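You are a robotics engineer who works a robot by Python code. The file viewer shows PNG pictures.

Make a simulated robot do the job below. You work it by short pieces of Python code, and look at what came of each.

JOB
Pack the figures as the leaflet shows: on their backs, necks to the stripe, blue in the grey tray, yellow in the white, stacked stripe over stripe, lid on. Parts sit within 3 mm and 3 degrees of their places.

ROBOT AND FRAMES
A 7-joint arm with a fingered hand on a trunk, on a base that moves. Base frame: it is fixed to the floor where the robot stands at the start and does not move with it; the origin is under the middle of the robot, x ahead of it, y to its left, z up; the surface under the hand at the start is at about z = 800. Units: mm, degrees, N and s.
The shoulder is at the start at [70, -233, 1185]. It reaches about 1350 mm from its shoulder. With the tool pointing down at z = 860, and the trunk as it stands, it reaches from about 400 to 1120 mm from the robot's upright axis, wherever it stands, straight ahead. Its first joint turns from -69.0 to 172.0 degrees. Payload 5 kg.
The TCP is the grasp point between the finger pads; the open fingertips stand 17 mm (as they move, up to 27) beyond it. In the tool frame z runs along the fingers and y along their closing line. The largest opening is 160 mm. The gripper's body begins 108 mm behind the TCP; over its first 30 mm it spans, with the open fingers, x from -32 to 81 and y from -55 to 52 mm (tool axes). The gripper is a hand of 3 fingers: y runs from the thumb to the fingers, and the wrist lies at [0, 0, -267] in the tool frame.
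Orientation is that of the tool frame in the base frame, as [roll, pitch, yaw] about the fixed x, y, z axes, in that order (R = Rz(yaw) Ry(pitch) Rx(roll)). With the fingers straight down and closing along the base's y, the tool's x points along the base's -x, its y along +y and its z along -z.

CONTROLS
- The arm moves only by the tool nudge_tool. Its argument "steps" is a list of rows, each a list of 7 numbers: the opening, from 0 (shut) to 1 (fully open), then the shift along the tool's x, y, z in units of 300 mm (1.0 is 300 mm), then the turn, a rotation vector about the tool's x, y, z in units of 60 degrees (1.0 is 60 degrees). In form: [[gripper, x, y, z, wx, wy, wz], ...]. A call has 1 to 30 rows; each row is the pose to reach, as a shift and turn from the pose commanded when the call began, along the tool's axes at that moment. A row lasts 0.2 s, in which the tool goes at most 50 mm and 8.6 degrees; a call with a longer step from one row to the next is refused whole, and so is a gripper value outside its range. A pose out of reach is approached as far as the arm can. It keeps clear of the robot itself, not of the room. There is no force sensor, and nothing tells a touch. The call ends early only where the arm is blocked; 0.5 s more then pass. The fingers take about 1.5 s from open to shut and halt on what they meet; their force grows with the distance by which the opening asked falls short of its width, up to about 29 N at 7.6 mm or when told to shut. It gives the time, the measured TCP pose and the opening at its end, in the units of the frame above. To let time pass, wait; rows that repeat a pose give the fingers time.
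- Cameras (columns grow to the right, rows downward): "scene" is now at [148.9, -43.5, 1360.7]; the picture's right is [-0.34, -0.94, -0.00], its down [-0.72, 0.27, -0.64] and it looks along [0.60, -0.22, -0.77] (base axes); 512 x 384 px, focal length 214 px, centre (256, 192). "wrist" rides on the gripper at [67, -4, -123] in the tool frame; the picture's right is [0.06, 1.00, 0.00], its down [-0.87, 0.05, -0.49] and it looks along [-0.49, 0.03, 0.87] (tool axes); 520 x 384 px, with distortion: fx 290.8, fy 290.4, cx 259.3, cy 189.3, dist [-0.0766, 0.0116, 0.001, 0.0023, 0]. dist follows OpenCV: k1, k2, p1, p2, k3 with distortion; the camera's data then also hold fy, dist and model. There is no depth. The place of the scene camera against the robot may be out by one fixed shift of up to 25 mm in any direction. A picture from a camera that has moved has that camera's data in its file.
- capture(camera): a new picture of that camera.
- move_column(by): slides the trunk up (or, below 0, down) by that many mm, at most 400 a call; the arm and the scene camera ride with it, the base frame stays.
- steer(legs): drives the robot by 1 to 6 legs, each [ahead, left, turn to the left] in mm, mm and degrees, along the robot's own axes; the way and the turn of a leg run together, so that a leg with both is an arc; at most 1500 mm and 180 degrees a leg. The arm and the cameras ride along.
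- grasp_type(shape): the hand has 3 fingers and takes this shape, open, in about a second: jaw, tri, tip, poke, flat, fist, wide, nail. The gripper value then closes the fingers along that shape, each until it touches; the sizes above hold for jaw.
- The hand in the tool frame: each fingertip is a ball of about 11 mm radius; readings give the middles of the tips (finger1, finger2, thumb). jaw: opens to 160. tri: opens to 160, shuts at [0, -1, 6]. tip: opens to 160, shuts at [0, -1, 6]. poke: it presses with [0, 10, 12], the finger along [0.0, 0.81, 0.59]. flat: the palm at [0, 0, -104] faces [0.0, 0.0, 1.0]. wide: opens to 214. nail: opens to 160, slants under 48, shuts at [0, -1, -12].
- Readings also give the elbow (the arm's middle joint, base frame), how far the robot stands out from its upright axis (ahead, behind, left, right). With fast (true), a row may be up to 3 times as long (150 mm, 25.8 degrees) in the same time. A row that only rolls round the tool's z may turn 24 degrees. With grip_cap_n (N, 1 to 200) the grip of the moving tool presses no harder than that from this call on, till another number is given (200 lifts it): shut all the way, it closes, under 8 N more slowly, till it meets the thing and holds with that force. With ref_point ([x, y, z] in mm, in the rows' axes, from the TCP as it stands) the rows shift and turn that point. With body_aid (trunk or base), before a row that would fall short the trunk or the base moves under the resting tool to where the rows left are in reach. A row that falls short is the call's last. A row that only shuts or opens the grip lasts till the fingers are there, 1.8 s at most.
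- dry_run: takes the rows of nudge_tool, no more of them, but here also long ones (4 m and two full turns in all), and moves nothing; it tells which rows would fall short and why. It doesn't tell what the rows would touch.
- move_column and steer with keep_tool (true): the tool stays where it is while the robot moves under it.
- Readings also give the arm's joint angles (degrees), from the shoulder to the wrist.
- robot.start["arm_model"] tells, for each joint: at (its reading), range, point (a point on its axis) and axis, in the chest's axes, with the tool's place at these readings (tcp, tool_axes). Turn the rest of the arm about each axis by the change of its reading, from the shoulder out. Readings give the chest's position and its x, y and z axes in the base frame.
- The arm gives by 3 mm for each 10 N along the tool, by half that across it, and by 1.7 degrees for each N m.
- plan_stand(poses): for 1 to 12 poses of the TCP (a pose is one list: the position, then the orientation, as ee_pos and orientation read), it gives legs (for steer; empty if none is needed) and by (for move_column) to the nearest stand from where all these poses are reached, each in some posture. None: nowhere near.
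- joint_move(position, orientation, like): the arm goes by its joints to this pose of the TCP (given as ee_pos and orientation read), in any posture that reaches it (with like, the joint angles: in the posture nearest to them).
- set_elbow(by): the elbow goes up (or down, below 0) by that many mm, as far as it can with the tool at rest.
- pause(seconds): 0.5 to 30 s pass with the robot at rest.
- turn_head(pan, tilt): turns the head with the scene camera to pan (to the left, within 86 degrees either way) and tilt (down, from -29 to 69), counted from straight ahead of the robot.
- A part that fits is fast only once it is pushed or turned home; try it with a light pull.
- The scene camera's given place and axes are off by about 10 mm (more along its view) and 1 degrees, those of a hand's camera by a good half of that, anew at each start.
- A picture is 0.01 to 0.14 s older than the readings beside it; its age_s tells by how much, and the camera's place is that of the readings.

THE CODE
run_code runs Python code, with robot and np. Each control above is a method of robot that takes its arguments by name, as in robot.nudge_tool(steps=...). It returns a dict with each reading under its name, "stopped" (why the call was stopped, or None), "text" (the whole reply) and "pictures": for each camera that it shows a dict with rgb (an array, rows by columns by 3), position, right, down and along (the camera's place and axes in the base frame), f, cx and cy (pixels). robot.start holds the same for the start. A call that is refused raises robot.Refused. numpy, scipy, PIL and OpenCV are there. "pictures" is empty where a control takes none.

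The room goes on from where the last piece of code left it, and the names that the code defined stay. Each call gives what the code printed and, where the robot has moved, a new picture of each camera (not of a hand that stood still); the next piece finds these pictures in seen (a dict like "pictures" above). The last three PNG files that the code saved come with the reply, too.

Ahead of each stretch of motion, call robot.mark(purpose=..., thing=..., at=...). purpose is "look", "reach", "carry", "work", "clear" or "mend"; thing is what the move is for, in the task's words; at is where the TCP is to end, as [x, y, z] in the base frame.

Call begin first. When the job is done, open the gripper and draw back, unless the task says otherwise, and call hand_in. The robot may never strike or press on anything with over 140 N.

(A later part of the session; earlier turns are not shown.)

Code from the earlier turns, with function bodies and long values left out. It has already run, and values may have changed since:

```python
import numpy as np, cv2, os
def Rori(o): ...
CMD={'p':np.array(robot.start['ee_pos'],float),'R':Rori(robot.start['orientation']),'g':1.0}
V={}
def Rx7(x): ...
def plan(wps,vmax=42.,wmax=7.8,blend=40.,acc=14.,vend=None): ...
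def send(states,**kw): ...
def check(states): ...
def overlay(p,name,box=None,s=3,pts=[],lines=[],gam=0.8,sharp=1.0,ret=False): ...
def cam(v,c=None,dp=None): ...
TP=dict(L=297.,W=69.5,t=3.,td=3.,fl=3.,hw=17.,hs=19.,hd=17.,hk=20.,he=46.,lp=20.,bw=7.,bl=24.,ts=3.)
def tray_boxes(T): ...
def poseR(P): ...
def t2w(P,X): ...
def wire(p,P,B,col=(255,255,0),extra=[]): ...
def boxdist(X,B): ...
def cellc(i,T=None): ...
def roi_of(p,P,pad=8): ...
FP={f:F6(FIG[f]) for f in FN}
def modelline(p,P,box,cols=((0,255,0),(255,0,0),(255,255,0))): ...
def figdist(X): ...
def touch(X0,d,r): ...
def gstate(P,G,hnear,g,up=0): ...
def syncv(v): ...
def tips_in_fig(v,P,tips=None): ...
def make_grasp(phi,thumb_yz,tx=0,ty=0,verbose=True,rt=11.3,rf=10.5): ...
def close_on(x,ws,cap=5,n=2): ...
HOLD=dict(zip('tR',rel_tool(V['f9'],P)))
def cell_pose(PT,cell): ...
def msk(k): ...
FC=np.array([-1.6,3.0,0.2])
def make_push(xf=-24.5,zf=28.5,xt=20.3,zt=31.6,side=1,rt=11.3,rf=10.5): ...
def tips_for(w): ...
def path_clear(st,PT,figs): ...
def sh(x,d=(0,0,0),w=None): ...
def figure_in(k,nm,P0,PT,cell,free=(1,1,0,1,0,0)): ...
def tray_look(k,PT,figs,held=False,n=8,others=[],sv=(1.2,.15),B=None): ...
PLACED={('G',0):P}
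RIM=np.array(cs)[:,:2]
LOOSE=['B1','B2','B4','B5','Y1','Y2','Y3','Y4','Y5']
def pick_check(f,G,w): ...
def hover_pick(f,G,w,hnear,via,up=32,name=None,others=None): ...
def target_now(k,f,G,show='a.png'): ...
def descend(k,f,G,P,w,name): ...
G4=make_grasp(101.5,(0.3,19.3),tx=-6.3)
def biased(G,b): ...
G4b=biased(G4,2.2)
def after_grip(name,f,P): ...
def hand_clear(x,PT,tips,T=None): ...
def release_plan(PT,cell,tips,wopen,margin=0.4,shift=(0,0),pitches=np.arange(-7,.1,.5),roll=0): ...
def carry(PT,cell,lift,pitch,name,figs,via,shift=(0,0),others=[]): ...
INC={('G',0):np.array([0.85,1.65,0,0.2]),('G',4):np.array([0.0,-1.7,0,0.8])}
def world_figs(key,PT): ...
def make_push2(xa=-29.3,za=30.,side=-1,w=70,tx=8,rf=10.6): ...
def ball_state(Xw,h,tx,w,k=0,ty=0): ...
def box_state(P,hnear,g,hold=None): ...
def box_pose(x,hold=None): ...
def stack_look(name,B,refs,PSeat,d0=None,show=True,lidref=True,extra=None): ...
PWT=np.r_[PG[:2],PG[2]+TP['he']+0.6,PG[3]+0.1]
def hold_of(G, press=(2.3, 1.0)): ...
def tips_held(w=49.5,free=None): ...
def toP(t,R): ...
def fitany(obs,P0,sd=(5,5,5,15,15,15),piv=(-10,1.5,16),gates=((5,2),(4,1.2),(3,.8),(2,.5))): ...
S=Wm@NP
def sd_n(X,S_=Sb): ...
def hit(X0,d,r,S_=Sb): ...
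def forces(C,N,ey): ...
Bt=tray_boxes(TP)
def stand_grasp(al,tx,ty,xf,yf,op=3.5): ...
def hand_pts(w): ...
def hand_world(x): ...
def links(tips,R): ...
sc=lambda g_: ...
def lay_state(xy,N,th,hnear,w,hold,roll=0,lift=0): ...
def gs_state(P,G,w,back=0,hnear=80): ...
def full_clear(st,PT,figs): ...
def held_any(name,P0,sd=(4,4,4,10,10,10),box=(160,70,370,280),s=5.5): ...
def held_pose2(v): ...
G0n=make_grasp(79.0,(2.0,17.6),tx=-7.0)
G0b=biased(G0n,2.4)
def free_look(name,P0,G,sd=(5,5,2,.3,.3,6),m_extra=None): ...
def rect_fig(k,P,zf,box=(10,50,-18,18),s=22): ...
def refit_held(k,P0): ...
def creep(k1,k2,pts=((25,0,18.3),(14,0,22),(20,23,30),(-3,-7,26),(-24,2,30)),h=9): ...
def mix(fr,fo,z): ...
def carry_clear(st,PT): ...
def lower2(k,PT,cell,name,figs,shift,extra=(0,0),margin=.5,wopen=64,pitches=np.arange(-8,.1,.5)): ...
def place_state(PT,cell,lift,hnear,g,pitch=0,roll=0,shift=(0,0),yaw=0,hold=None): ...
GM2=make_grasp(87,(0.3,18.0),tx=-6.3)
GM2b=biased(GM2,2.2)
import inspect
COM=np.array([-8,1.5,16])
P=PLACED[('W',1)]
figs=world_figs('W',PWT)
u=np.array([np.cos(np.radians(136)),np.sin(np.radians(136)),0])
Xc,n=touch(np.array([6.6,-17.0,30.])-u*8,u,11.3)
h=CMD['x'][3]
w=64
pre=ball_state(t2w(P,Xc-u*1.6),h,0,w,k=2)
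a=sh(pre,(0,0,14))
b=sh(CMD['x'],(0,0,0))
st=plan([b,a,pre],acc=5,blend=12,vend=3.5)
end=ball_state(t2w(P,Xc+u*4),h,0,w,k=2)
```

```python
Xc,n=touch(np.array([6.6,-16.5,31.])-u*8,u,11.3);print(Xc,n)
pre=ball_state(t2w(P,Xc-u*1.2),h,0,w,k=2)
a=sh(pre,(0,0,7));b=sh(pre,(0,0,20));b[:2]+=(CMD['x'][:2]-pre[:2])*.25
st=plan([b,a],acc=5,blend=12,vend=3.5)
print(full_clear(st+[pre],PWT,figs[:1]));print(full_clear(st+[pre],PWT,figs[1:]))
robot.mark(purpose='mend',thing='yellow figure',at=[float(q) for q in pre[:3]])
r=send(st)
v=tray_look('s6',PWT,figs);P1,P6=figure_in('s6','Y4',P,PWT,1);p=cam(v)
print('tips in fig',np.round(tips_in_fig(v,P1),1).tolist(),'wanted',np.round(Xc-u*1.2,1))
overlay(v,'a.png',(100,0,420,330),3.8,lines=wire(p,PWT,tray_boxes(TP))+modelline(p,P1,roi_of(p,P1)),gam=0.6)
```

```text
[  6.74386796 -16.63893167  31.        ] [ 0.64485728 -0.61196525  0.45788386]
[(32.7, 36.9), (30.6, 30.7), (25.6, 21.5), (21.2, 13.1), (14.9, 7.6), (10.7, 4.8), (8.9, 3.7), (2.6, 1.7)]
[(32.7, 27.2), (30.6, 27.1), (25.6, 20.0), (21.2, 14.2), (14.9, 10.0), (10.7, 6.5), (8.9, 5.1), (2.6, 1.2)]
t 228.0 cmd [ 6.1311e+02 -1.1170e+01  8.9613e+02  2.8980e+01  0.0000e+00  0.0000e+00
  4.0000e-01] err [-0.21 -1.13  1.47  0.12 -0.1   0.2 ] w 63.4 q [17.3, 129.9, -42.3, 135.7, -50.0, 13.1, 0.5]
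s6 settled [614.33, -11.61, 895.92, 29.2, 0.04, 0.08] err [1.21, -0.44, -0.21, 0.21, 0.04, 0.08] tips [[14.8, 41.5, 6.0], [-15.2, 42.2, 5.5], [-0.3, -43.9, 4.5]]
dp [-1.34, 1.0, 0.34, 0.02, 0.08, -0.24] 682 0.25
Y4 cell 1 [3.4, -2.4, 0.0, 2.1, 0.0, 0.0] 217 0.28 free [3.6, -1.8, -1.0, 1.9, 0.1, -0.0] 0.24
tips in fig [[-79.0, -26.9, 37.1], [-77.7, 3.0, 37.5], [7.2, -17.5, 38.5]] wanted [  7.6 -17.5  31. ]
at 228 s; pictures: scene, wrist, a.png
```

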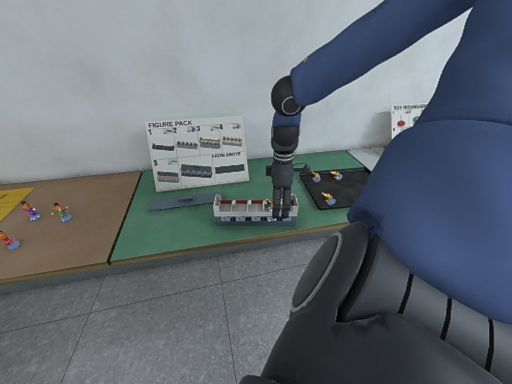

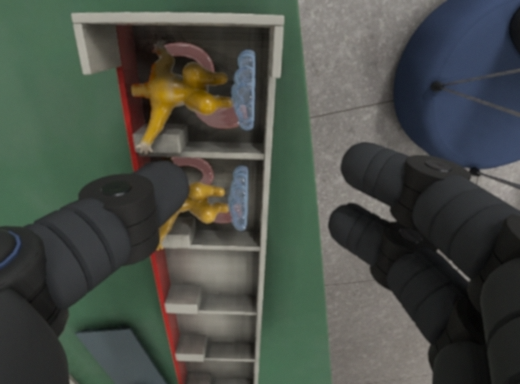

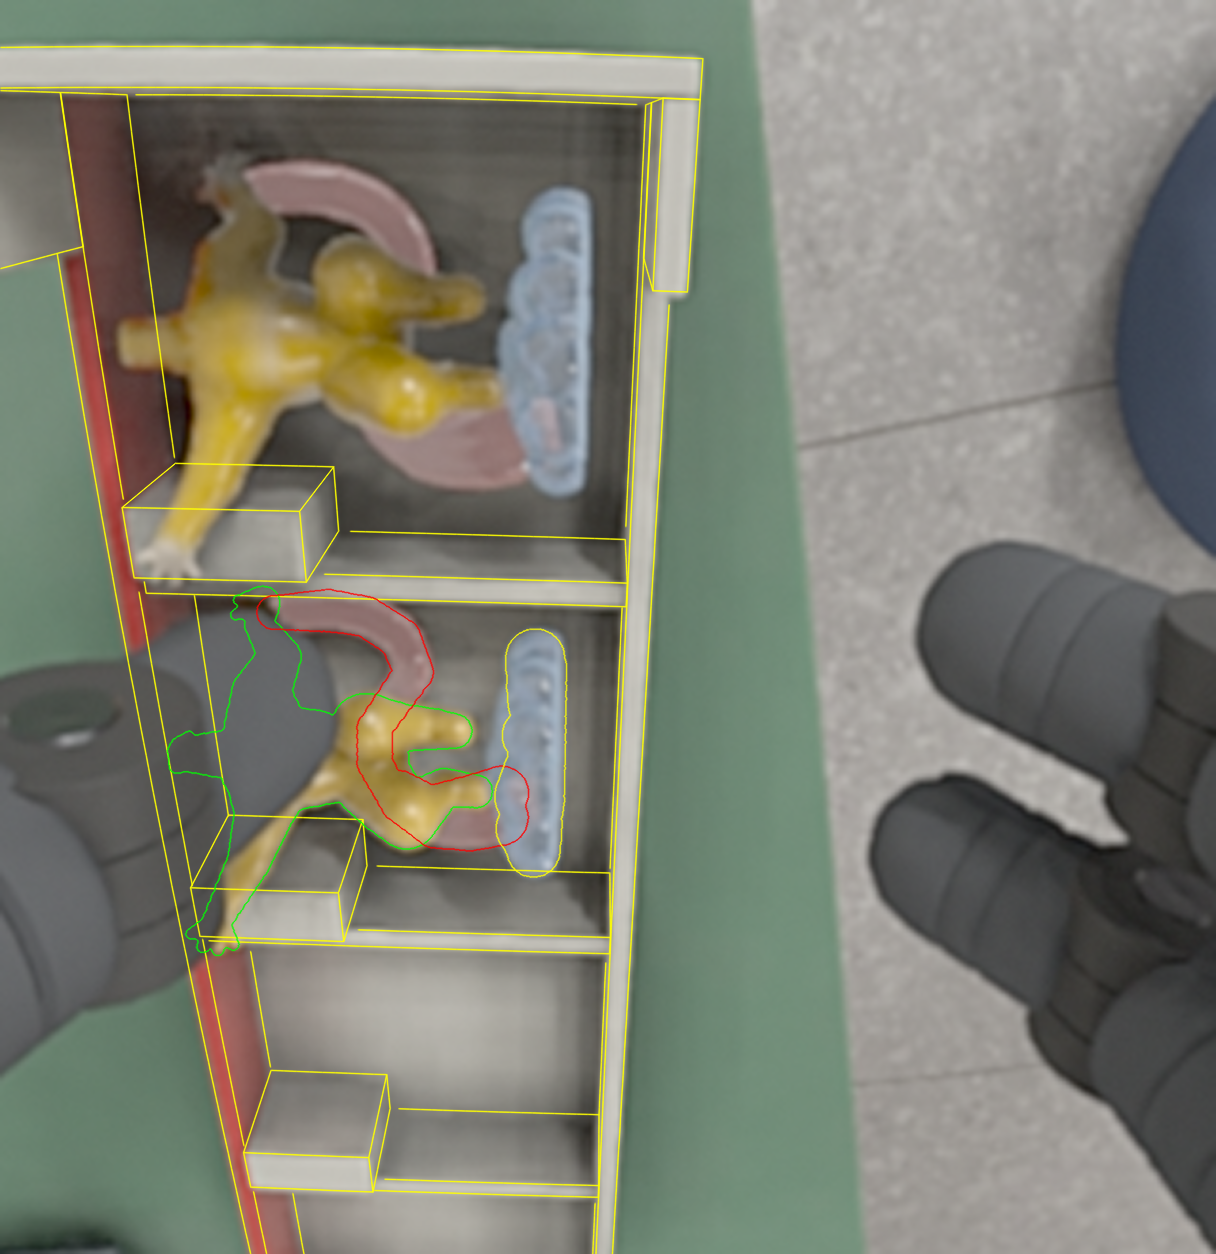

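```python
syncv(V['s6']);Pm=(P+P1)/2
u2=np.array([np.cos(np.radians(139)),np.sin(np.radians(139)),0])
pre=ball_state(t2w(Pm,Xc-u*1.1),CMD['x'][3],0,w,k=2);end=ball_state(t2w(Pm,Xc+u2*3.4),CMD['x'][3],0,w,k=2)
robot.mark(purpose='mend',thing='yellow figure',at=[float(q) for q in end[:3]])
st=[sh(pre,(0,0,4)),sh(pre,(0,0,1.2)),pre]+[pre+(end-pre)*f for f in (.25,.5,.75,1)]
r=send(st)
P0=Pm.copy();P0[:3]+=poseR(Pm)@(u2*3.4)
v=tray_look('s7',PWT,[figs[0],P0]);P1,P6=figure_in('s7','Y4',P0,PWT,1);p=cam(v)
print('tips in fig',np.round(tips_in_fig(v,P1),1).tolist())
overlay(v,'a.png',(100,0,420,330),3.8,lines=wire(p,PWT,tray_boxes(TP))+modelline(p,P1,roi_of(p,P1)),gam=0.6)
```

```text
t 229.9 cmd [ 6.1417e+02 -6.6500e+00  8.8913e+02  2.8960e+01  0.0000e+00  0.0000e+00
  4.0000e-01] err [-0.27 -2.25  0.97  0.14 -0.1  -0.3 ] w 63.6 q [17.3, 129.1, -42.7, 135.9, -49.6, 12.2, 0.8]
s7 settled [614.84, -8.42, 889.88, 29.21, -0.06, -0.3] err [0.66, -1.77, 0.74, 0.25, -0.06, -0.3] tips [[14.8, 41.5, 6.0], [-15.2, 42.2, 5.5], [-0.3, -43.9, 4.5]]
dp [-0.42, 1.59, -0.87, -0.04, -0.04, -0.25] 685 0.3
Y4 cell 1 [2.1, -1.3, 0.0, 1.3, 0.0, 0.0] 224 0.3 free [2.3, -0.9, -1.3, 1.0, -1.2, -0.0] 0.23
tips in fig [[-79.7, -25.8, 29.7], [-78.8, 4.2, 30.4], [6.3, -15.3, 31.3]]
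at 230 s; pictures: scene, wrist, a.png
```

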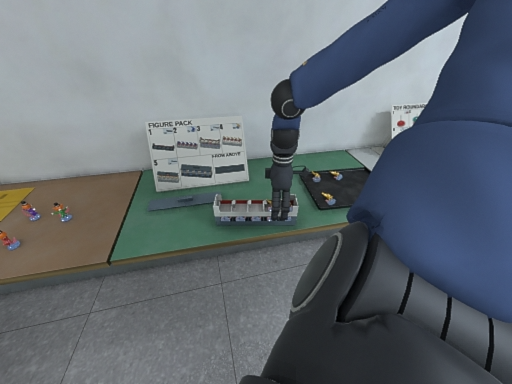

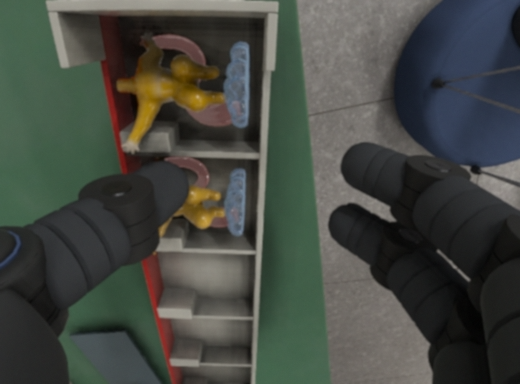

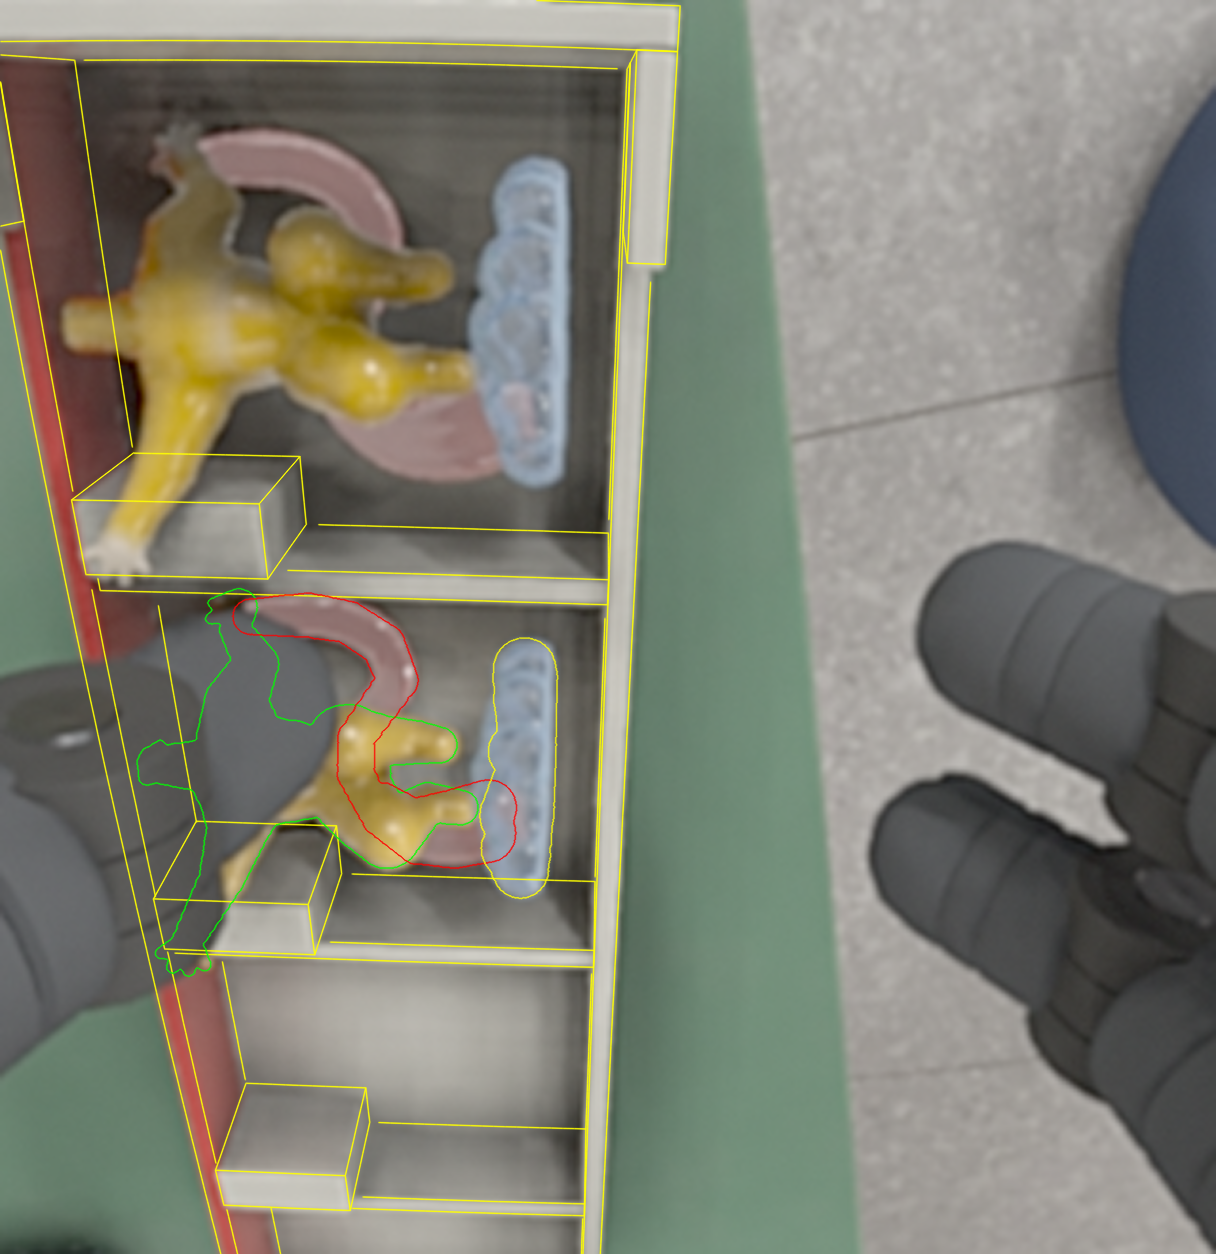

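```python
syncv(V['s7']);x0=CMD['x'].copy()
u3=poseR(PWT)@np.array([np.cos(np.radians(148)),np.sin(np.radians(148)),0])
st=[sh(x0,u3*.7),sh(x0,u3*1.4),sh(x0,u3*1.9),sh(x0,u3*1.9),sh(x0,u3*1.2+[0,0,1.2]),sh(x0,u3*0+[0,0,6]),sh(x0,-u3*2+[0,0,15]),sh(x0,-u3*8+[0,0,28]),sh(x0,-u3*14+[0,0,37]),sh(x0,-u3*17+[0,0,41])]
print(full_clear(st,PWT,figs[:1]))
robot.mark(purpose='mend',thing='yellow figure',at=[float(q) for q in st[2][:3]])
r=send(st)
P0=cell_pose(PWT,1)
v=tray_look('s8',PWT,[figs[0],P0]);P1,P6=figure_in('s8','Y4',P0,PWT,1);p=cam(v)
Pz,_=figure_in('s8','Y5',figs[0],PWT,0)
overlay(v,'a.png',(100,0,420,330),3.8,lines=wire(p,PWT,tray_boxes(TP))+modelline(p,P1,roi_of(p,P1)),gam=0.6)
```

```text
[(4.8, 6.3), (5.1, 6.9), (5.3, 7.3), (5.3, 7.3), (5.9, 7.1), (9.4, 7.3), (17.1, 10.6), (28.9, 18.4), (37.1, 25.8), (36.7, 29.5)]
t 232.3 cmd [ 6.1402e+02 -2.3820e+01  9.3000e+02  2.8960e+01 -0.0000e+00 -3.1000e-01
  4.0000e-01] err [ 0.78 -1.78  1.8   0.14 -0.1   0.01] w 63.6 q [19.4, 132.7, -42.0, 134.2, -50.5, 17.7, -1.4]
s8 settled [613.76, -25.37, 929.62, 29.15, -0.04, -0.34] err [-0.25, -1.55, -0.38, 0.2, -0.04, -0.03] tips [[14.8, 41.5, 6.0], [-15.2, 42.2, 5.5], [-0.3, -43.9, 4.5]]
dp [0.35, 1.44, 0.71, 0.09, 0.06, -0.17] 664 0.21
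Y4 cell 1 [0.7, -0.7, 0.0, -0.8, 0.0, 0.0] 249 0.22 free [0.7, -0.2, -1.1, -0.9, -0.2, 0.1] 0.19
Y5 cell 0 [1.1, 0.7, 0.0, 2.2, 0.0, 0.0] 309 0.23 free [1.1, 0.8, -1.4, 2.0, -0.5, 0.5] 0.2
at 232 s; pictures: scene, wrist, a.png
```

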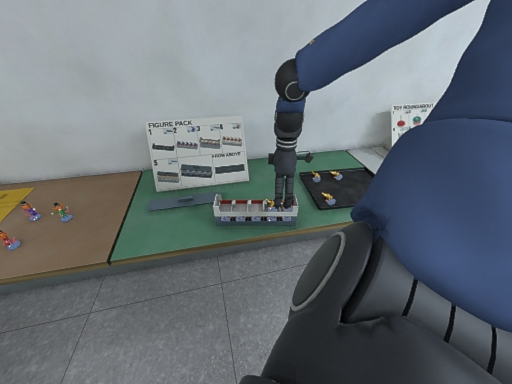

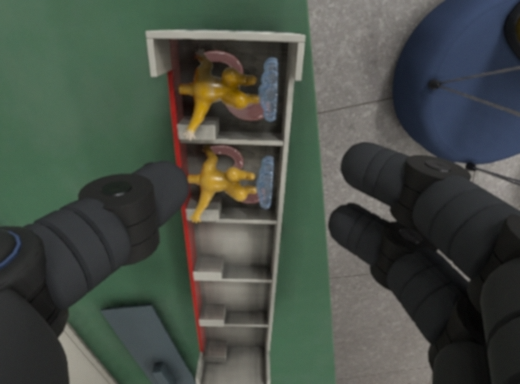

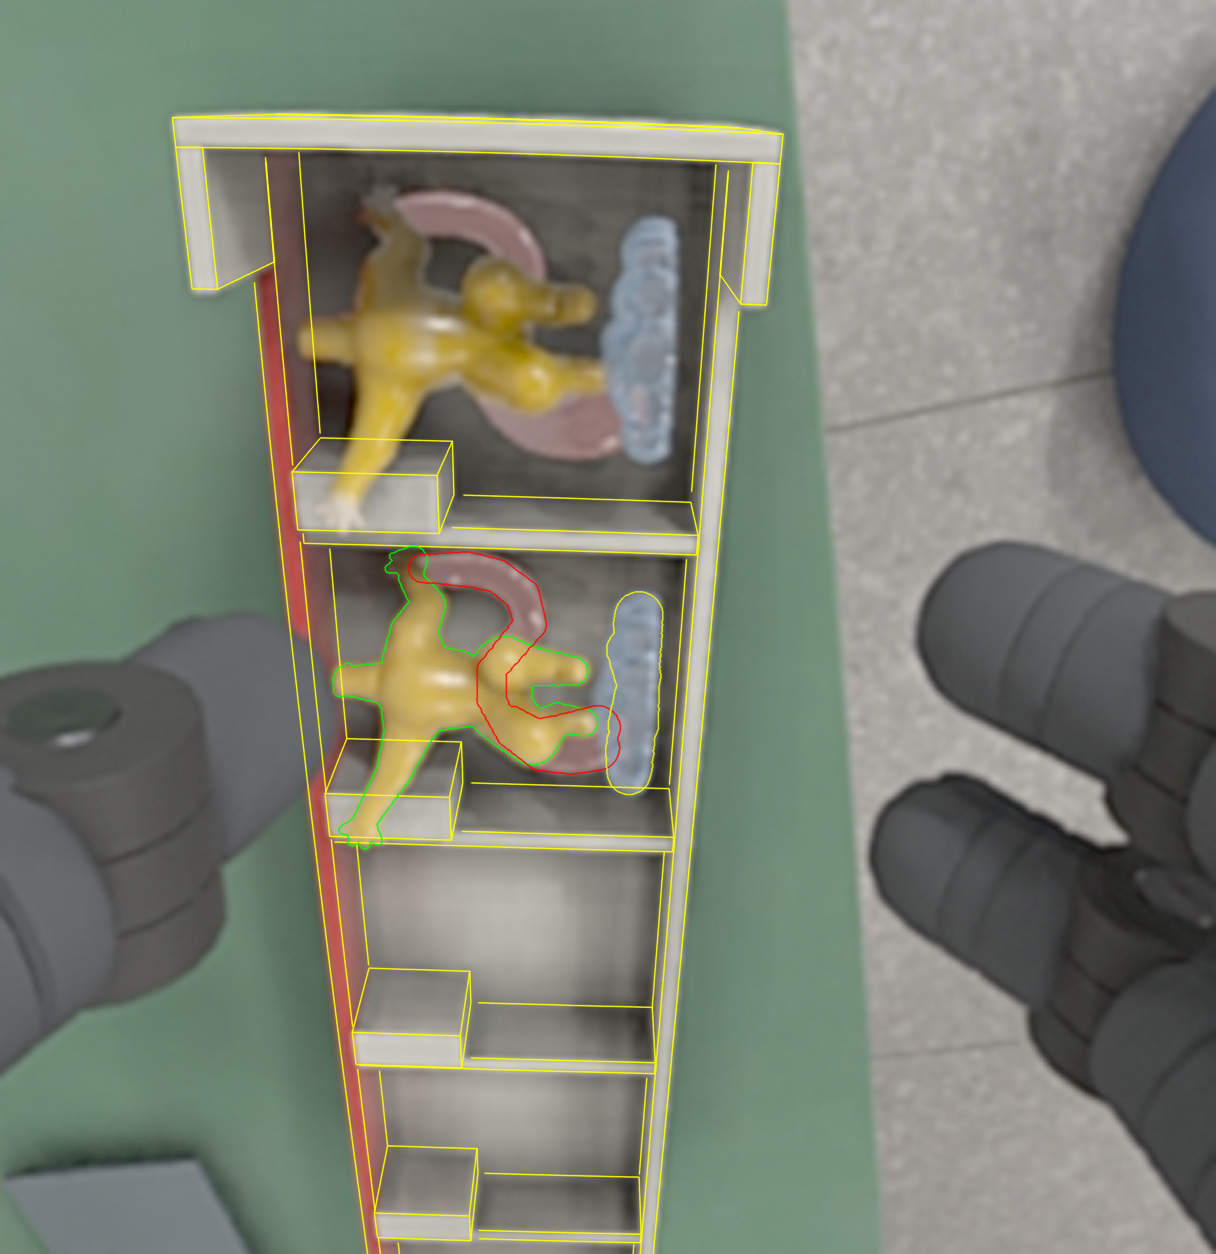

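```python
INC[('W',1)]=np.array([0.7,-0.5,0,-0.8]);syncv(V['s8'])
gs={k:v for k,v in globals().items() if isinstance(v,dict) and 'tcp' in v and 'R' in v and 'phi' in v}
for k,G in gs.items(): print(k,G['phi'],G.get('tx'),np.round(G['w'],1),np.round(G.get('balls',0),1).tolist())
print(RIM)
print({k:np.round(v,1).tolist() for k,v in FP.items()})
print([b for b in Bt])
```

```text
G 100.5 -7.8 53.0 [[-33.3, -27.3, 28.3], [-38.8, 2.2, 28.3], [37.0, 1.0, 19.3]]
G0 79.5 -2 45.3 [[-38.9, 10.0, 23.4], [-33.4, 39.5, 23.4], [29.8, 12.5, 22.3]]
GM 87 -6 52.9 [[-38.2, -11.0, 25.9], [-36.7, 19.0, 25.9], [36.9, 0.1, 19.3]]
G4 101.5 -6.3 52.7 [[-32.9, -29.2, 26.3], [-38.8, 0.2, 26.3], [36.9, 0.3, 19.3]]
GR_ 78 0.3 43.6 [[-38.7, 8.4, 27.7], [-32.4, 37.8, 27.7], [28.4, 9.5, 29.2]]
GP 84.09967074108759 None 21.6 0
G4b 101.5 -6.3 52.7 [[-32.9, -29.2, 26.3], [-38.8, 0.2, 26.3], [36.9, 0.3, 19.3]]
GMb 87 -6 52.9 [[-38.2, -11.0, 25.9], [-36.7, 19.0, 25.9], [36.9, 0.1, 19.3]]
G8 87 -8.3 52.5 [[-37.5, -11.0, 28.5], [-35.9, 18.9, 28.5], [36.9, 0.1, 19.0]]
G8b 87 -8.3 52.5 [[-37.5, -11.0, 28.5], [-35.9, 18.9, 28.5], [36.9, 0.1, 19.0]]
GQ 178.66297713686276 None 70 0
GT 90 None 68 0
G0n 79.0 -7.0 53.1 [[-38.9, 1.5, 25.5], [-33.2, 30.9, 25.5], [37.1, 2.0, 17.6]]
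G4n 100.5 -7.8 53.0 [[-33.3, -27.3, 28.3], [-38.8, 2.2, 28.3], [37.0, 1.0, 19.3]]
G0b 79.0 -7.0 53.1 [[-38.9, 1.5, 25.5], [-33.2, 30.9, 25.5], [37.1, 2.0, 17.6]]
GM2 87 -6.3 53.3 [[-38.4, -10.8, 25.0], [-36.8, 19.2, 25.0], [37.1, 0.3, 18.0]]
GM2b 87 -6.3 53.3 [[-38.4, -10.8, 25.0], [-36.8, 19.2, 25.0], [37.1, 0.3, 18.0]]
[[ 502.84454286 -178.6517708 ]
 [ 665.92358852 -376.09443182]
 [ 406.08264731 -585.46474134]
 [ 228.20874957 -406.81041226]]
{'B1': [526.9, -327.1, 802.0, 38.9, 0.0, 0.0], 'B2': [451.2, -389.9, 802.0, 46.8, 0.0, 0.0], 'B3': [430.7, -505.6, 802.0, 161.8, 0.0, 0.0], 'B4': [361.9, -352.7, 802.0, -59.8, 0.0, 0.0], 'B5': [366.8, -451.6, 802.0, -108.9, 0.0, 0.0], 'Y1': [582.6, -385.1, 802.0, -66.2, 0.0, 0.0], 'Y2': [507.4, -449.6, 802.0, -33.7, 0.0, 0.0], 'Y3': [486.5, -251.8, 802.0, -48.3, 0.0, 0.0], 'Y4': [422.8, -298.2, 802.0, -123.6, 0.0, 0.0], 'Y5': [298.8, -399.6, 802.0, -116.8, 0.0, 0.0], 'B3b': [430.7, -506.5, 802.0, 168.3, 0.0, 0.0]}
[('floor', [-34.0142815029203, -145.7738213948699, 0], [34.0142815029203, 145.7738213948699, 1.5]), ('wall', [-34.0142815029203, -142.70963051429902, 1.5], [-30.950090622349414, 142.70963051429902, 19.627047965343106]), ('stripe', [30.950090622349414, -142.70963051429902, 1.5], [34.0342815029203, 142.70963051429902, 19.80634610249702]), ('end-1', [-34.0142815029203, -145.7738213948699, 1.5], [34.0142815029203, -142.70963051429902, 45.3809343992667]), ('end-1', [-34.0142815029203, -142.70963051429902, 19.627047965343106], [-30.950090622349414, -127.27736482811619, 45.3809343992667]), ('end-1', [30.950090622349414, -142.70963051429902, 19.80634610249702], [34.0142815029203, -127.27736482811619, 45.3809343992667]), ('end1', [-34.0142815029203, 142.70963051429902, 1.5], [34.0142815029203, 145.7738213948699, 45.3809343992667]),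 ('end1', [-34.0142815029203, 127.27736482811619, 19.627047965343106], [-30.950090622349414, 142.70963051429902, 45.3809343992667]), ('end1', [30.950090622349414, 127.27736482811619, 19.80634610249702], [34.0142815029203, 142.70963051429902, 45.3809343992667]), ('div', [-30.950090622349414, -88.22105353172276, 1.5], [30.950090622349414, -84.97695950279358, 17.720106295166417]), ('block', [9.096343989564364, -97.40398967544559, 1.5], [30.950090622349414, -88.22105353172276, 20.523175399346368]), ('div', [-30.950090622349414, -30.488382520217314, 1.5], [30.950090622349414, -27.24428849128813, 17.720106295166417]), ('block', [9.096343989564364, -39.67131866394014, 1.5], [30.950090622349414, -30.488382520217314, 20.523175399346368]), ('div', [-30.950090622349414, 27.244288491288145, 1.5], [30.950090622349414, 30.48838252021733, 17.720106295166417]), ('block', [9.096343989564364, 18.061352347565318, 1.5], [30.950090622349414, 27.244288491288145, 20.523175399346368]), ('div', [-30.950090622349414, 84.97695950279358, 1.5], [30.950090622349414, 88.22105353172276, 17.720106295166417]), ('block', [9.096343989564364, 75.79402335907075, 1.5], [30.950090622349414, 84.97695950279358, 20.523175399346368]), ('block', [9.096343989564364, 133.5266943705762, 1.5], [30.950090622349414, 142.70963051429902, 20.523175399346368])]
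at 232 s; pictures: none, as the robot has not moved
```

```python
G4m=make_grasp(100.5,(0.7,17.8),tx=-9.3)
print(pick_check('Y3',G4m,62),pick_check('Y3',G4m,52))
print('bias of GM2b',GM2b['tcp']-GM2['tcp'],G4b['tcp']-G4['tcp'],G0b['tcp']-G0n['tcp'])
Hs=dict(HOLD)
for G in (G4m,):
    Rh=G['R'].T;HOLD.update(t=-Rh@G['tcp'],R=Rh)
    tp=tips_for(53)
    l,pi=release_plan(PWT,4,tp,62,margin=.5,pitches=np.arange(-10,.1,.5))
    x=place_state(PWT,4,l,30,.25,pitch=pi);print(np.round(x,1),hand_clear(x,PWT,tp),hand_clear(x,PWT,tips_for(62)))
    x[6]=53/160;print(carry_clear([x,sh(x,(0,0,10)),sh(x,(0,0,20)),sh(x,(0,0,30))],PWT))
    x[6]=62/160;print(full_clear([x,sh(x,(0,0,10)),sh(x,(0,0,20)),sh(x,(0,0,30))],PWT,[]))
HOLD.update(Hs)
```

```text
phi 100.5 w 53.3 gaps [inf  0.] balls [[-33.3, -27.6, 28.8], [-38.7, 1.9, 28.8], [37.1, 0.7, 17.8]] nt [ 1.   -0.07  0.04] nf [None, [-1.0, 0.0, 0.08]]
('h 52', 'rim', [2.5, 1.4, 40.6], 'nb', [159.4, 165.9, 75.9]) ('h 52', 'rim', [4.4, 1.2, 41.7], 'nb', [154.5, 161.1, 80.5])
bias of GM2b [-2.18371729  0.11444377  0.24141548] [-2.14281517 -0.43596067 -0.05858452] [-2.33834468  0.45452816  0.29248642]
Traceback (most recent call last):
  File "code50", line 8, in place_state
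    return state_from(pt,Rt,hnear,g)
  File "code13", line 5, in state_from
    s=least_squares(f,[hguess,0,0]).x
      ~~~~~~~~~~~~~^^^^^^^^^^^^^^^^
  File "code13", line 4, in <lambda>
    f=lambda v:Rot.from_matrix(Rx7([0,0,0,*v]).T@R).as_rotvec(degrees=True)
                               ~~~^^^^^^^^^^^^
  File "code13", line 2, in Rx7
    def Rx7(x): return Rh(x[3])@Rot.from_rotvec([x[4],x[5],0],degrees=True).as_matrix()
                       ~~^^^^^^
TypeError: 'numpy.ndarray' object is not callable
at 232 s; pictures: none, as the robot has not moved
```

```python
import linecache
HOLD.update(Hs)
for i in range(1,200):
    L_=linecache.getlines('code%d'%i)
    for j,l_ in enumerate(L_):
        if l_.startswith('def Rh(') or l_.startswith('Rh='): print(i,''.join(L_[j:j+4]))
```

```text
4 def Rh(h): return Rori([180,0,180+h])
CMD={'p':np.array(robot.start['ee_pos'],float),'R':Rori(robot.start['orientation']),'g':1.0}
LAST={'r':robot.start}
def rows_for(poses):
at 232 s; pictures: none, as the robot has not moved
```

```python
def Rh(h): return Rori([180,0,180+h])
print(np.abs(Rx7(CMD['x'])-CMD['R']).max())
for G in (G4m,):
    RR=G['R'].T;HOLD.update(t=-RR@G['tcp'],R=RR)
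    tp=tips_for(53)
    l,pi=release_plan(PWT,4,tp,62,margin=.5,pitches=np.arange(-10,.1,.5))
    x=place_state(PWT,4,l,30,.25,pitch=pi);print(np.round(x,1),hand_clear(x,PWT,tp),hand_clear(x,PWT,tips_for(62)))
    x[6]=53/160;print(carry_clear([x,sh(x,(0,0,10)),sh(x,(0,0,20)),sh(x,(0,0,30))],PWT))
    x[6]=62/160;print(full_clear([x,sh(x,(0,0,10)),sh(x,(0,0,20)),sh(x,(0,0,30))],PWT,[]))
HOLD.update(Hs)
```

```text
0.0
release lift 6.6 pitch -9.5 drops [2.8 6.8]
[7.874e+02 5.890e+01 8.886e+02 4.200e+01 0.000e+00 1.700e+00 2.000e-01] (array([0.7, 1.9, 0.5]), [[-35.1, 84.0, 31.0], [-41.1, 113.4, 30.1], [35.4, 113.5, 31.8]]) (array([1.9, 4.7, 1.8]), [[-39.6, 83.1, 31.0], [-45.5, 112.5, 30.1], [39.8, 114.4, 31.8]])
[(2, 1), (2, 2), (2, 4), (3, 10)]
[(1.7, 99.0), (2.8, 99.0), (4.2, 99.0), (10.4, 99.0)]
at 232 s; pictures: none, as the robot has not moved
```

```python
G4mb=biased(G4m,2.2)
v=hover_pick('Y3',G4mb,64,45,[(0.25,936),(0.6,920),(0.92,893)],name='t0')
P=target_now('t0','Y3',G4mb)
```

```text
t 234.9 cmd [ 4.8111e+02 -2.5536e+02  8.6310e+02  5.2210e+01 -9.3000e+00 -0.0000e+00
  4.0000e-01] err [-0.31 -1.64  1.5   0.49 -0.1  -0.  ] w 63.6 q [14.7, 130.2, -65.8, 107.7, -44.6, 30.1, -55.4]
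t0 settled [480.85, -256.6, 864.53, 52.77, -9.39, 0.03] err [-0.25, -1.24, 1.43, 0.56, -0.09, 0.03] tips [[14.8, 41.5, 6.0], [-15.2, 42.2, 5.5], [-0.3, -43.9, 4.5]]
figs ['Y3'] dp [-1.75, -1.96, -0.62, -0.04, 0.02, 0.03]
Y3 moved [0.0, 0.0, -0.2] 295 0.22 free [0.1, 0.5, -0.7, 0.1, 0.3, 0.3] tcp off [1.1, -3.7, 32.8] turn [-0.1, 0.1, 0.8]
at 235 s; pictures: scene, wrist, a.png
```

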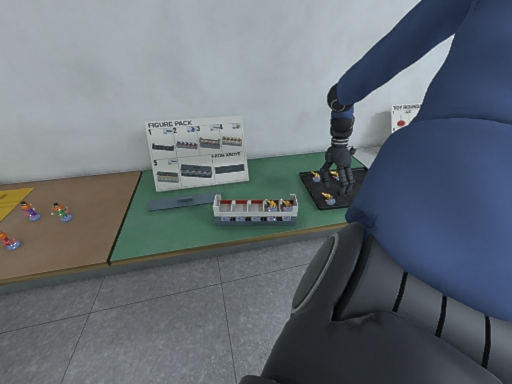

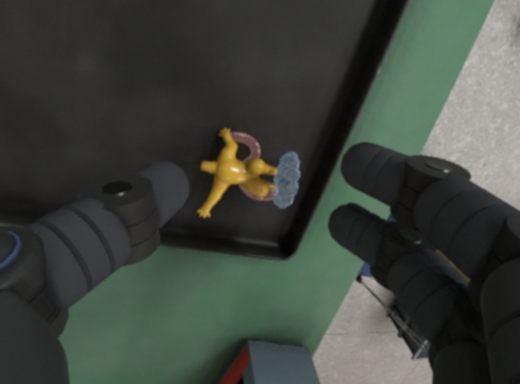

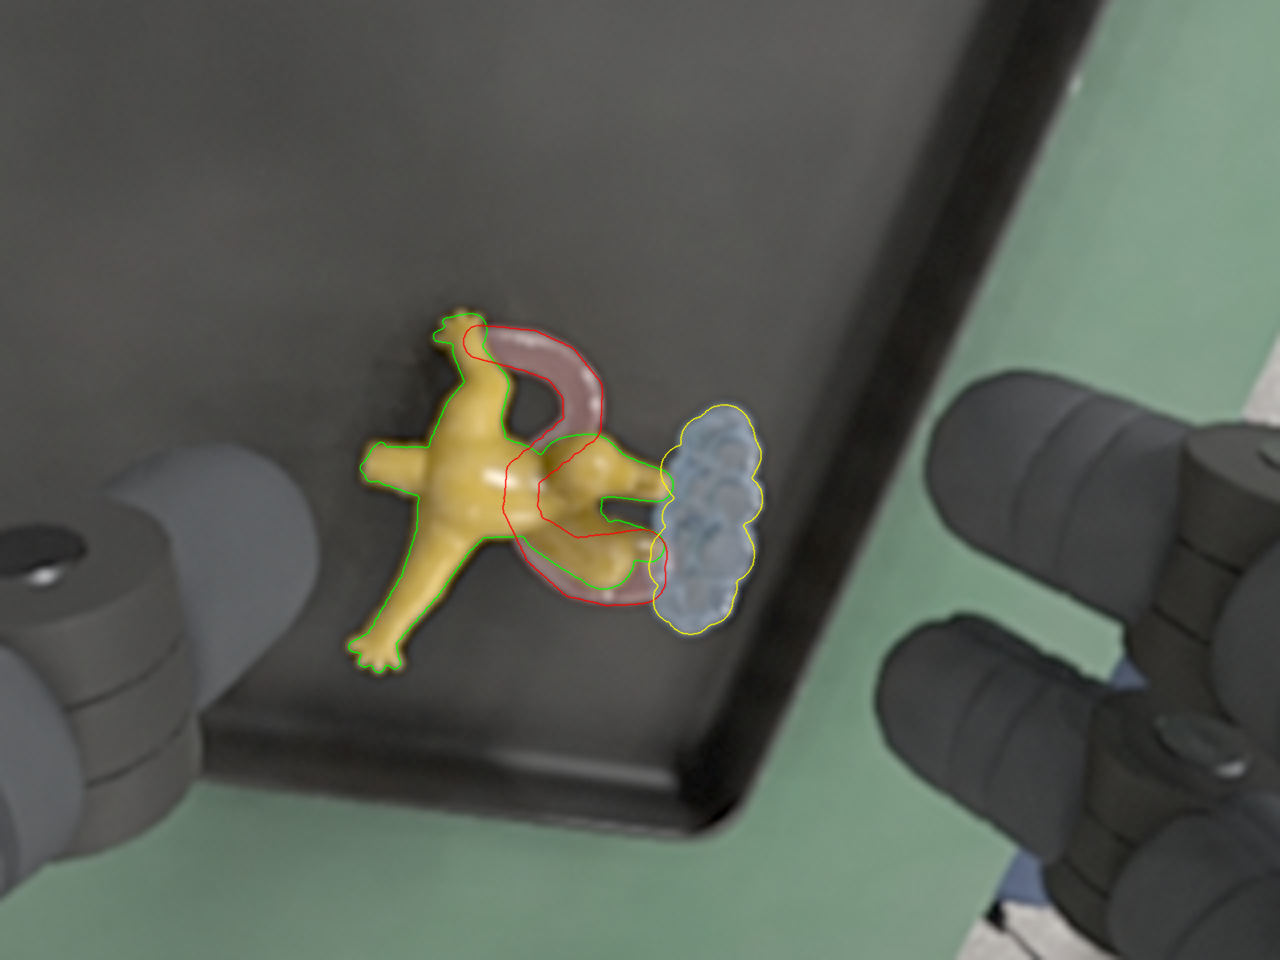

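```python
P=descend('t0','Y3',G4mb,P,64,'t1');print(np.round(tips_in_fig(V['t1'],P),1))
```

```text
t 236.1 cmd [ 4.8111e+02 -2.5531e+02  8.3110e+02  5.2040e+01 -9.3000e+00  0.0000e+00
  4.0000e-01] err [ 3.09  0.71  1.1  -0.16  0.1   0.2 ] w 63.6 q [14.9, 127.7, -66.8, 107.8, -43.5, 27.3, -53.7]
t1 settled [484.4, -252.95, 830.62, 52.01, -9.06, 0.17] err [3.29, 2.36, -0.47, -0.03, 0.24, 0.17] tips [[14.8, 41.5, 6.0], [-15.2, 42.2, 5.5], [-0.3, -43.9, 4.5]]
figs ['Y3'] dp [-2.95, -2.82, 0.19, -0.03, 0.01, 0.03]
Y3 moved [0.0, 0.0, -0.1] 340 0.28 free [0.1, 0.4, -0.5, 0.1, 0.5, 0.3] tcp off [0.5, -0.0, -0.3] turn [-0.2, -0.3, -0.1]
[[-38.9 -28.5  29.5]
 [-45.    0.9  30. ]
 [ 41.5   1.6  17.5]]
at 236 s; pictures: scene, wrist, a.png
```

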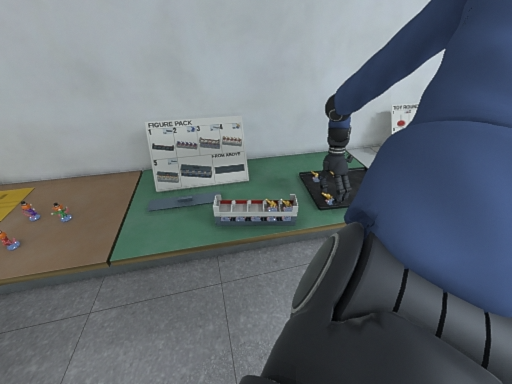

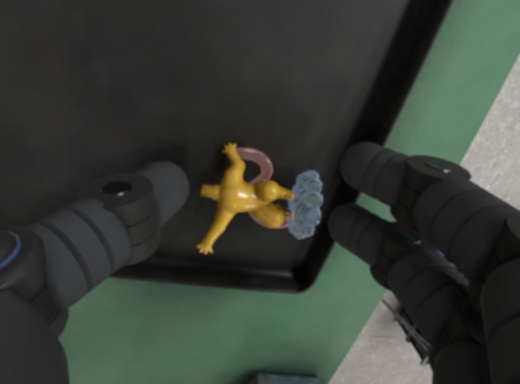

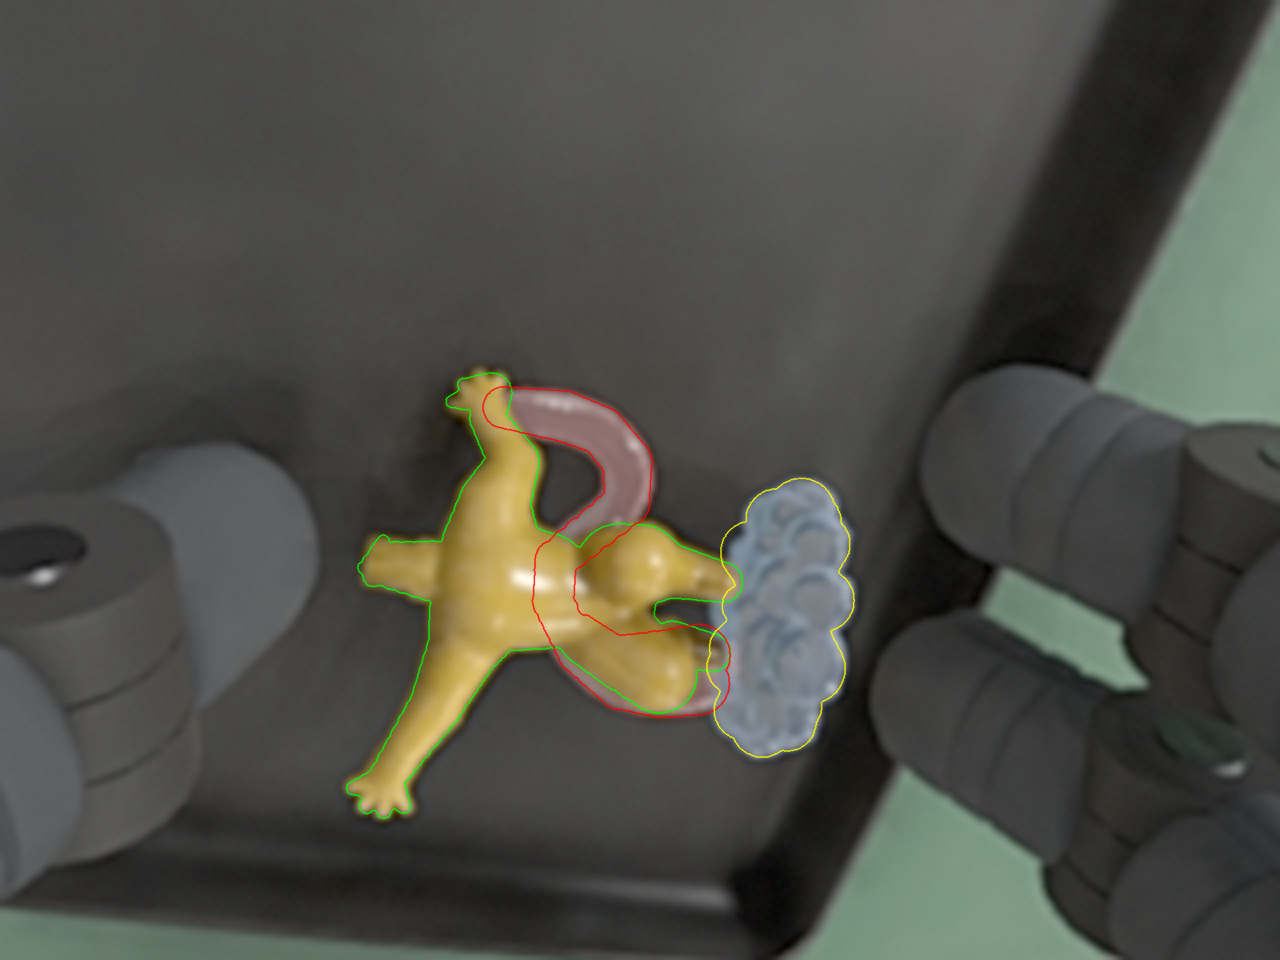

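```python
syncv(V['t1']);x=gstate(P,G4mb,CMD['x'][3],64/160);x[2]-=.9
close_on(x,[60.7,57.5,54.3,51.1,47.9,44.7,41.5,41.5],cap=3.5)
Pg=after_grip('t2','Y3',P)
```

```text
t 238.2 cmd [ 4.8112e+02 -2.5533e+02  8.3020e+02  5.2120e+01 -9.3000e+00 -0.0000e+00
  2.6000e-01] err [ 0.98  0.73  1.5  -0.22 -0.3   0.  ] w 47.8 q [14.6, 127.5, -66.7, 107.5, -43.7, 27.8, -54.0]
[[14.9, 33.9, 5.8], [-14.4, 35.7, 6.1], [0.1, -35.2, 4.9]]
t2 settled [482.83, -253.7, 829.76, 52.01, -9.66, 0.01] err [1.7, 1.63, -0.43, -0.11, -0.36, 0.01] tips [[14.9, 33.9, 5.8], [-14.4, 35.7, 6.1], [0.1, -35.2, 4.9]]
d [-2.5, 0.3, -0.1, -1.5, -0.3, -0.1] 295 0.24 tips in fig [[-28.8, -28.4, 28.1], [-36.6, -0.1, 28.3], [34.9, 0.1, 17.5]] t [-6.9 -4.4 27.9]
at 238 s; pictures: scene, wrist, a.png
```

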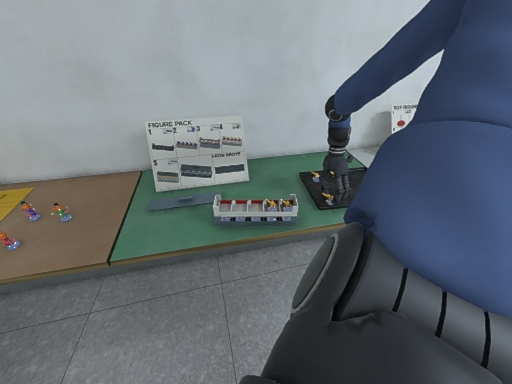

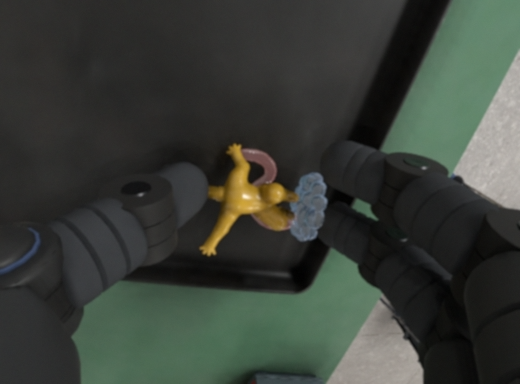

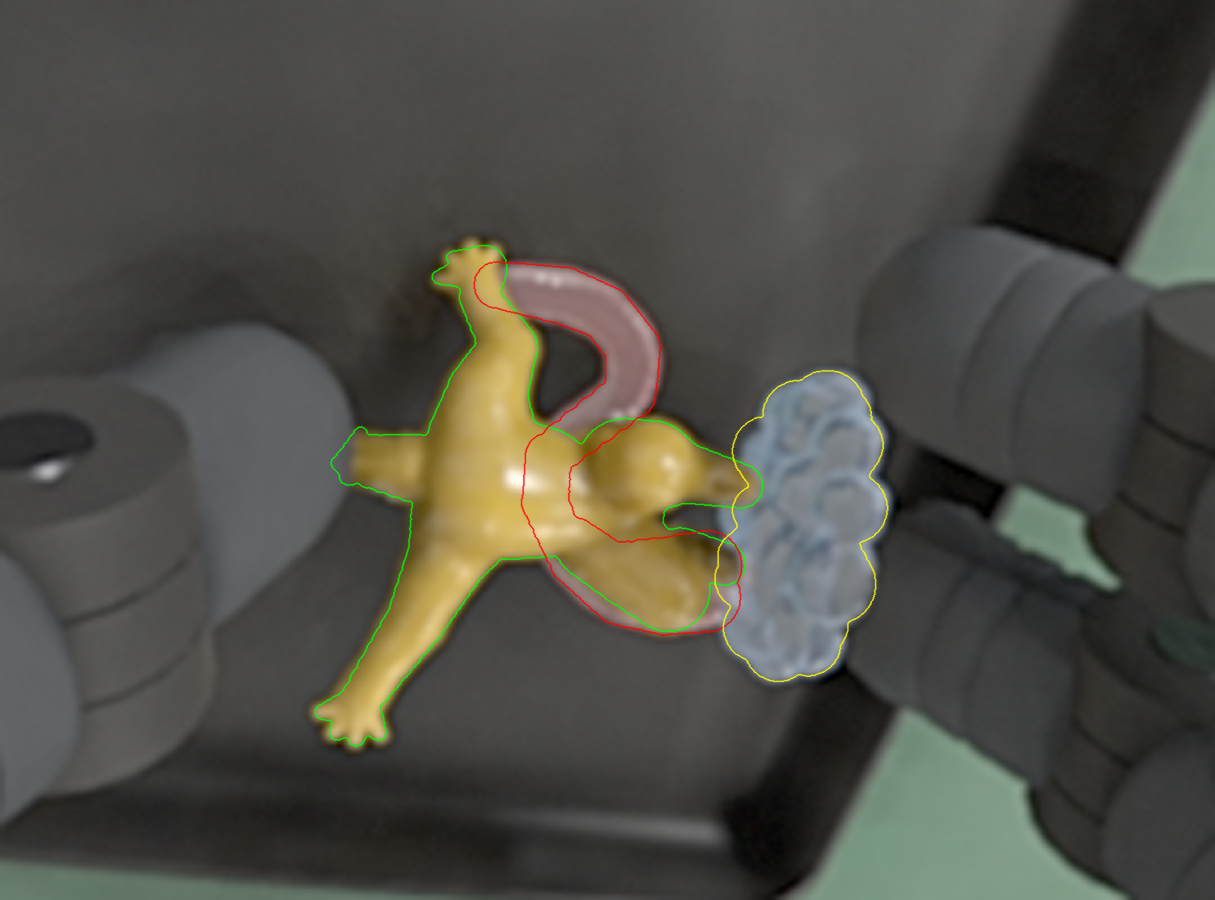

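```python
LOOSE.remove('Y3');figs=world_figs('W',PWT)
x=place_state(PWT,4,52,30,CMD['x'][6],pitch=-7,shift=(0.3,0));x0=CMD['x'].copy();wps=[]
via=[(0.02,905),(0.45,950),(0.95,952)]
for fr,z in via:
    a=x0+(x-x0)*fr;a[2]=z;wps.append(a)
st=plan(wps+[x],blend=60,acc=10);cc=carry_clear(st,PWT);print(len(st),cc)
if min(min(c) for c in cc[:-2])>18:
    robot.mark(purpose='carry',thing='yellow figure',at=[float(q) for q in place_state(PWT,4,6,30,.25)[:3]])
    v=carry(PWT,4,52,-7,'t3',figs,via,shift=(0.3,0))
```

```text
16 [(160, 146), (156, 151), (151, 156), (127, 132), (89, 95), (52, 59), (23, 34), (20, 35), (39, 40), (49, 62), (51, 65), (50, 64), (50, 61), (34, 43), (18, 28), (12, 22)]
t 241.8 cmd [ 7.8781e+02  5.6590e+01  9.3365e+02  4.3420e+01 -2.8300e+00  1.1000e+00
  2.6000e-01] err [ 4.79 -1.19  1.65 -0.36 -0.37  0.  ] w 47.4 q [-10.9, 129.4, -6.7, 123.9, -53.1, 24.1, -0.9]
t3 settled [793.66, 56.18, 933.99, 43.37, -3.04, 1.15] err [5.84, -0.41, 0.34, -0.05, -0.21, 0.05] tips [[14.9, 33.9, 5.8], [-15.2, 34.8, 7.0], [0.1, -35.2, 4.9]]
dp [-1.22, -0.24, -0.53, -0.07, 0.05, -0.25] 317 0.28
d [0.3, 0.0, -0.3, 0.1, 0.1, 0.0] 294 0.27 tips in fig [[-29.2, -28.4, 28.4], [-36.4, 0.9, 27.5], [34.6, 0.0, 17.8]] t [-6.8 -4.8 28.1]
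in cell [3.5, 3.3, 51.5, 0.8, -0.1, -6.8] tips clear [41.1 21.8 20. ]
at 242 s; pictures: scene, wrist, a.png
```

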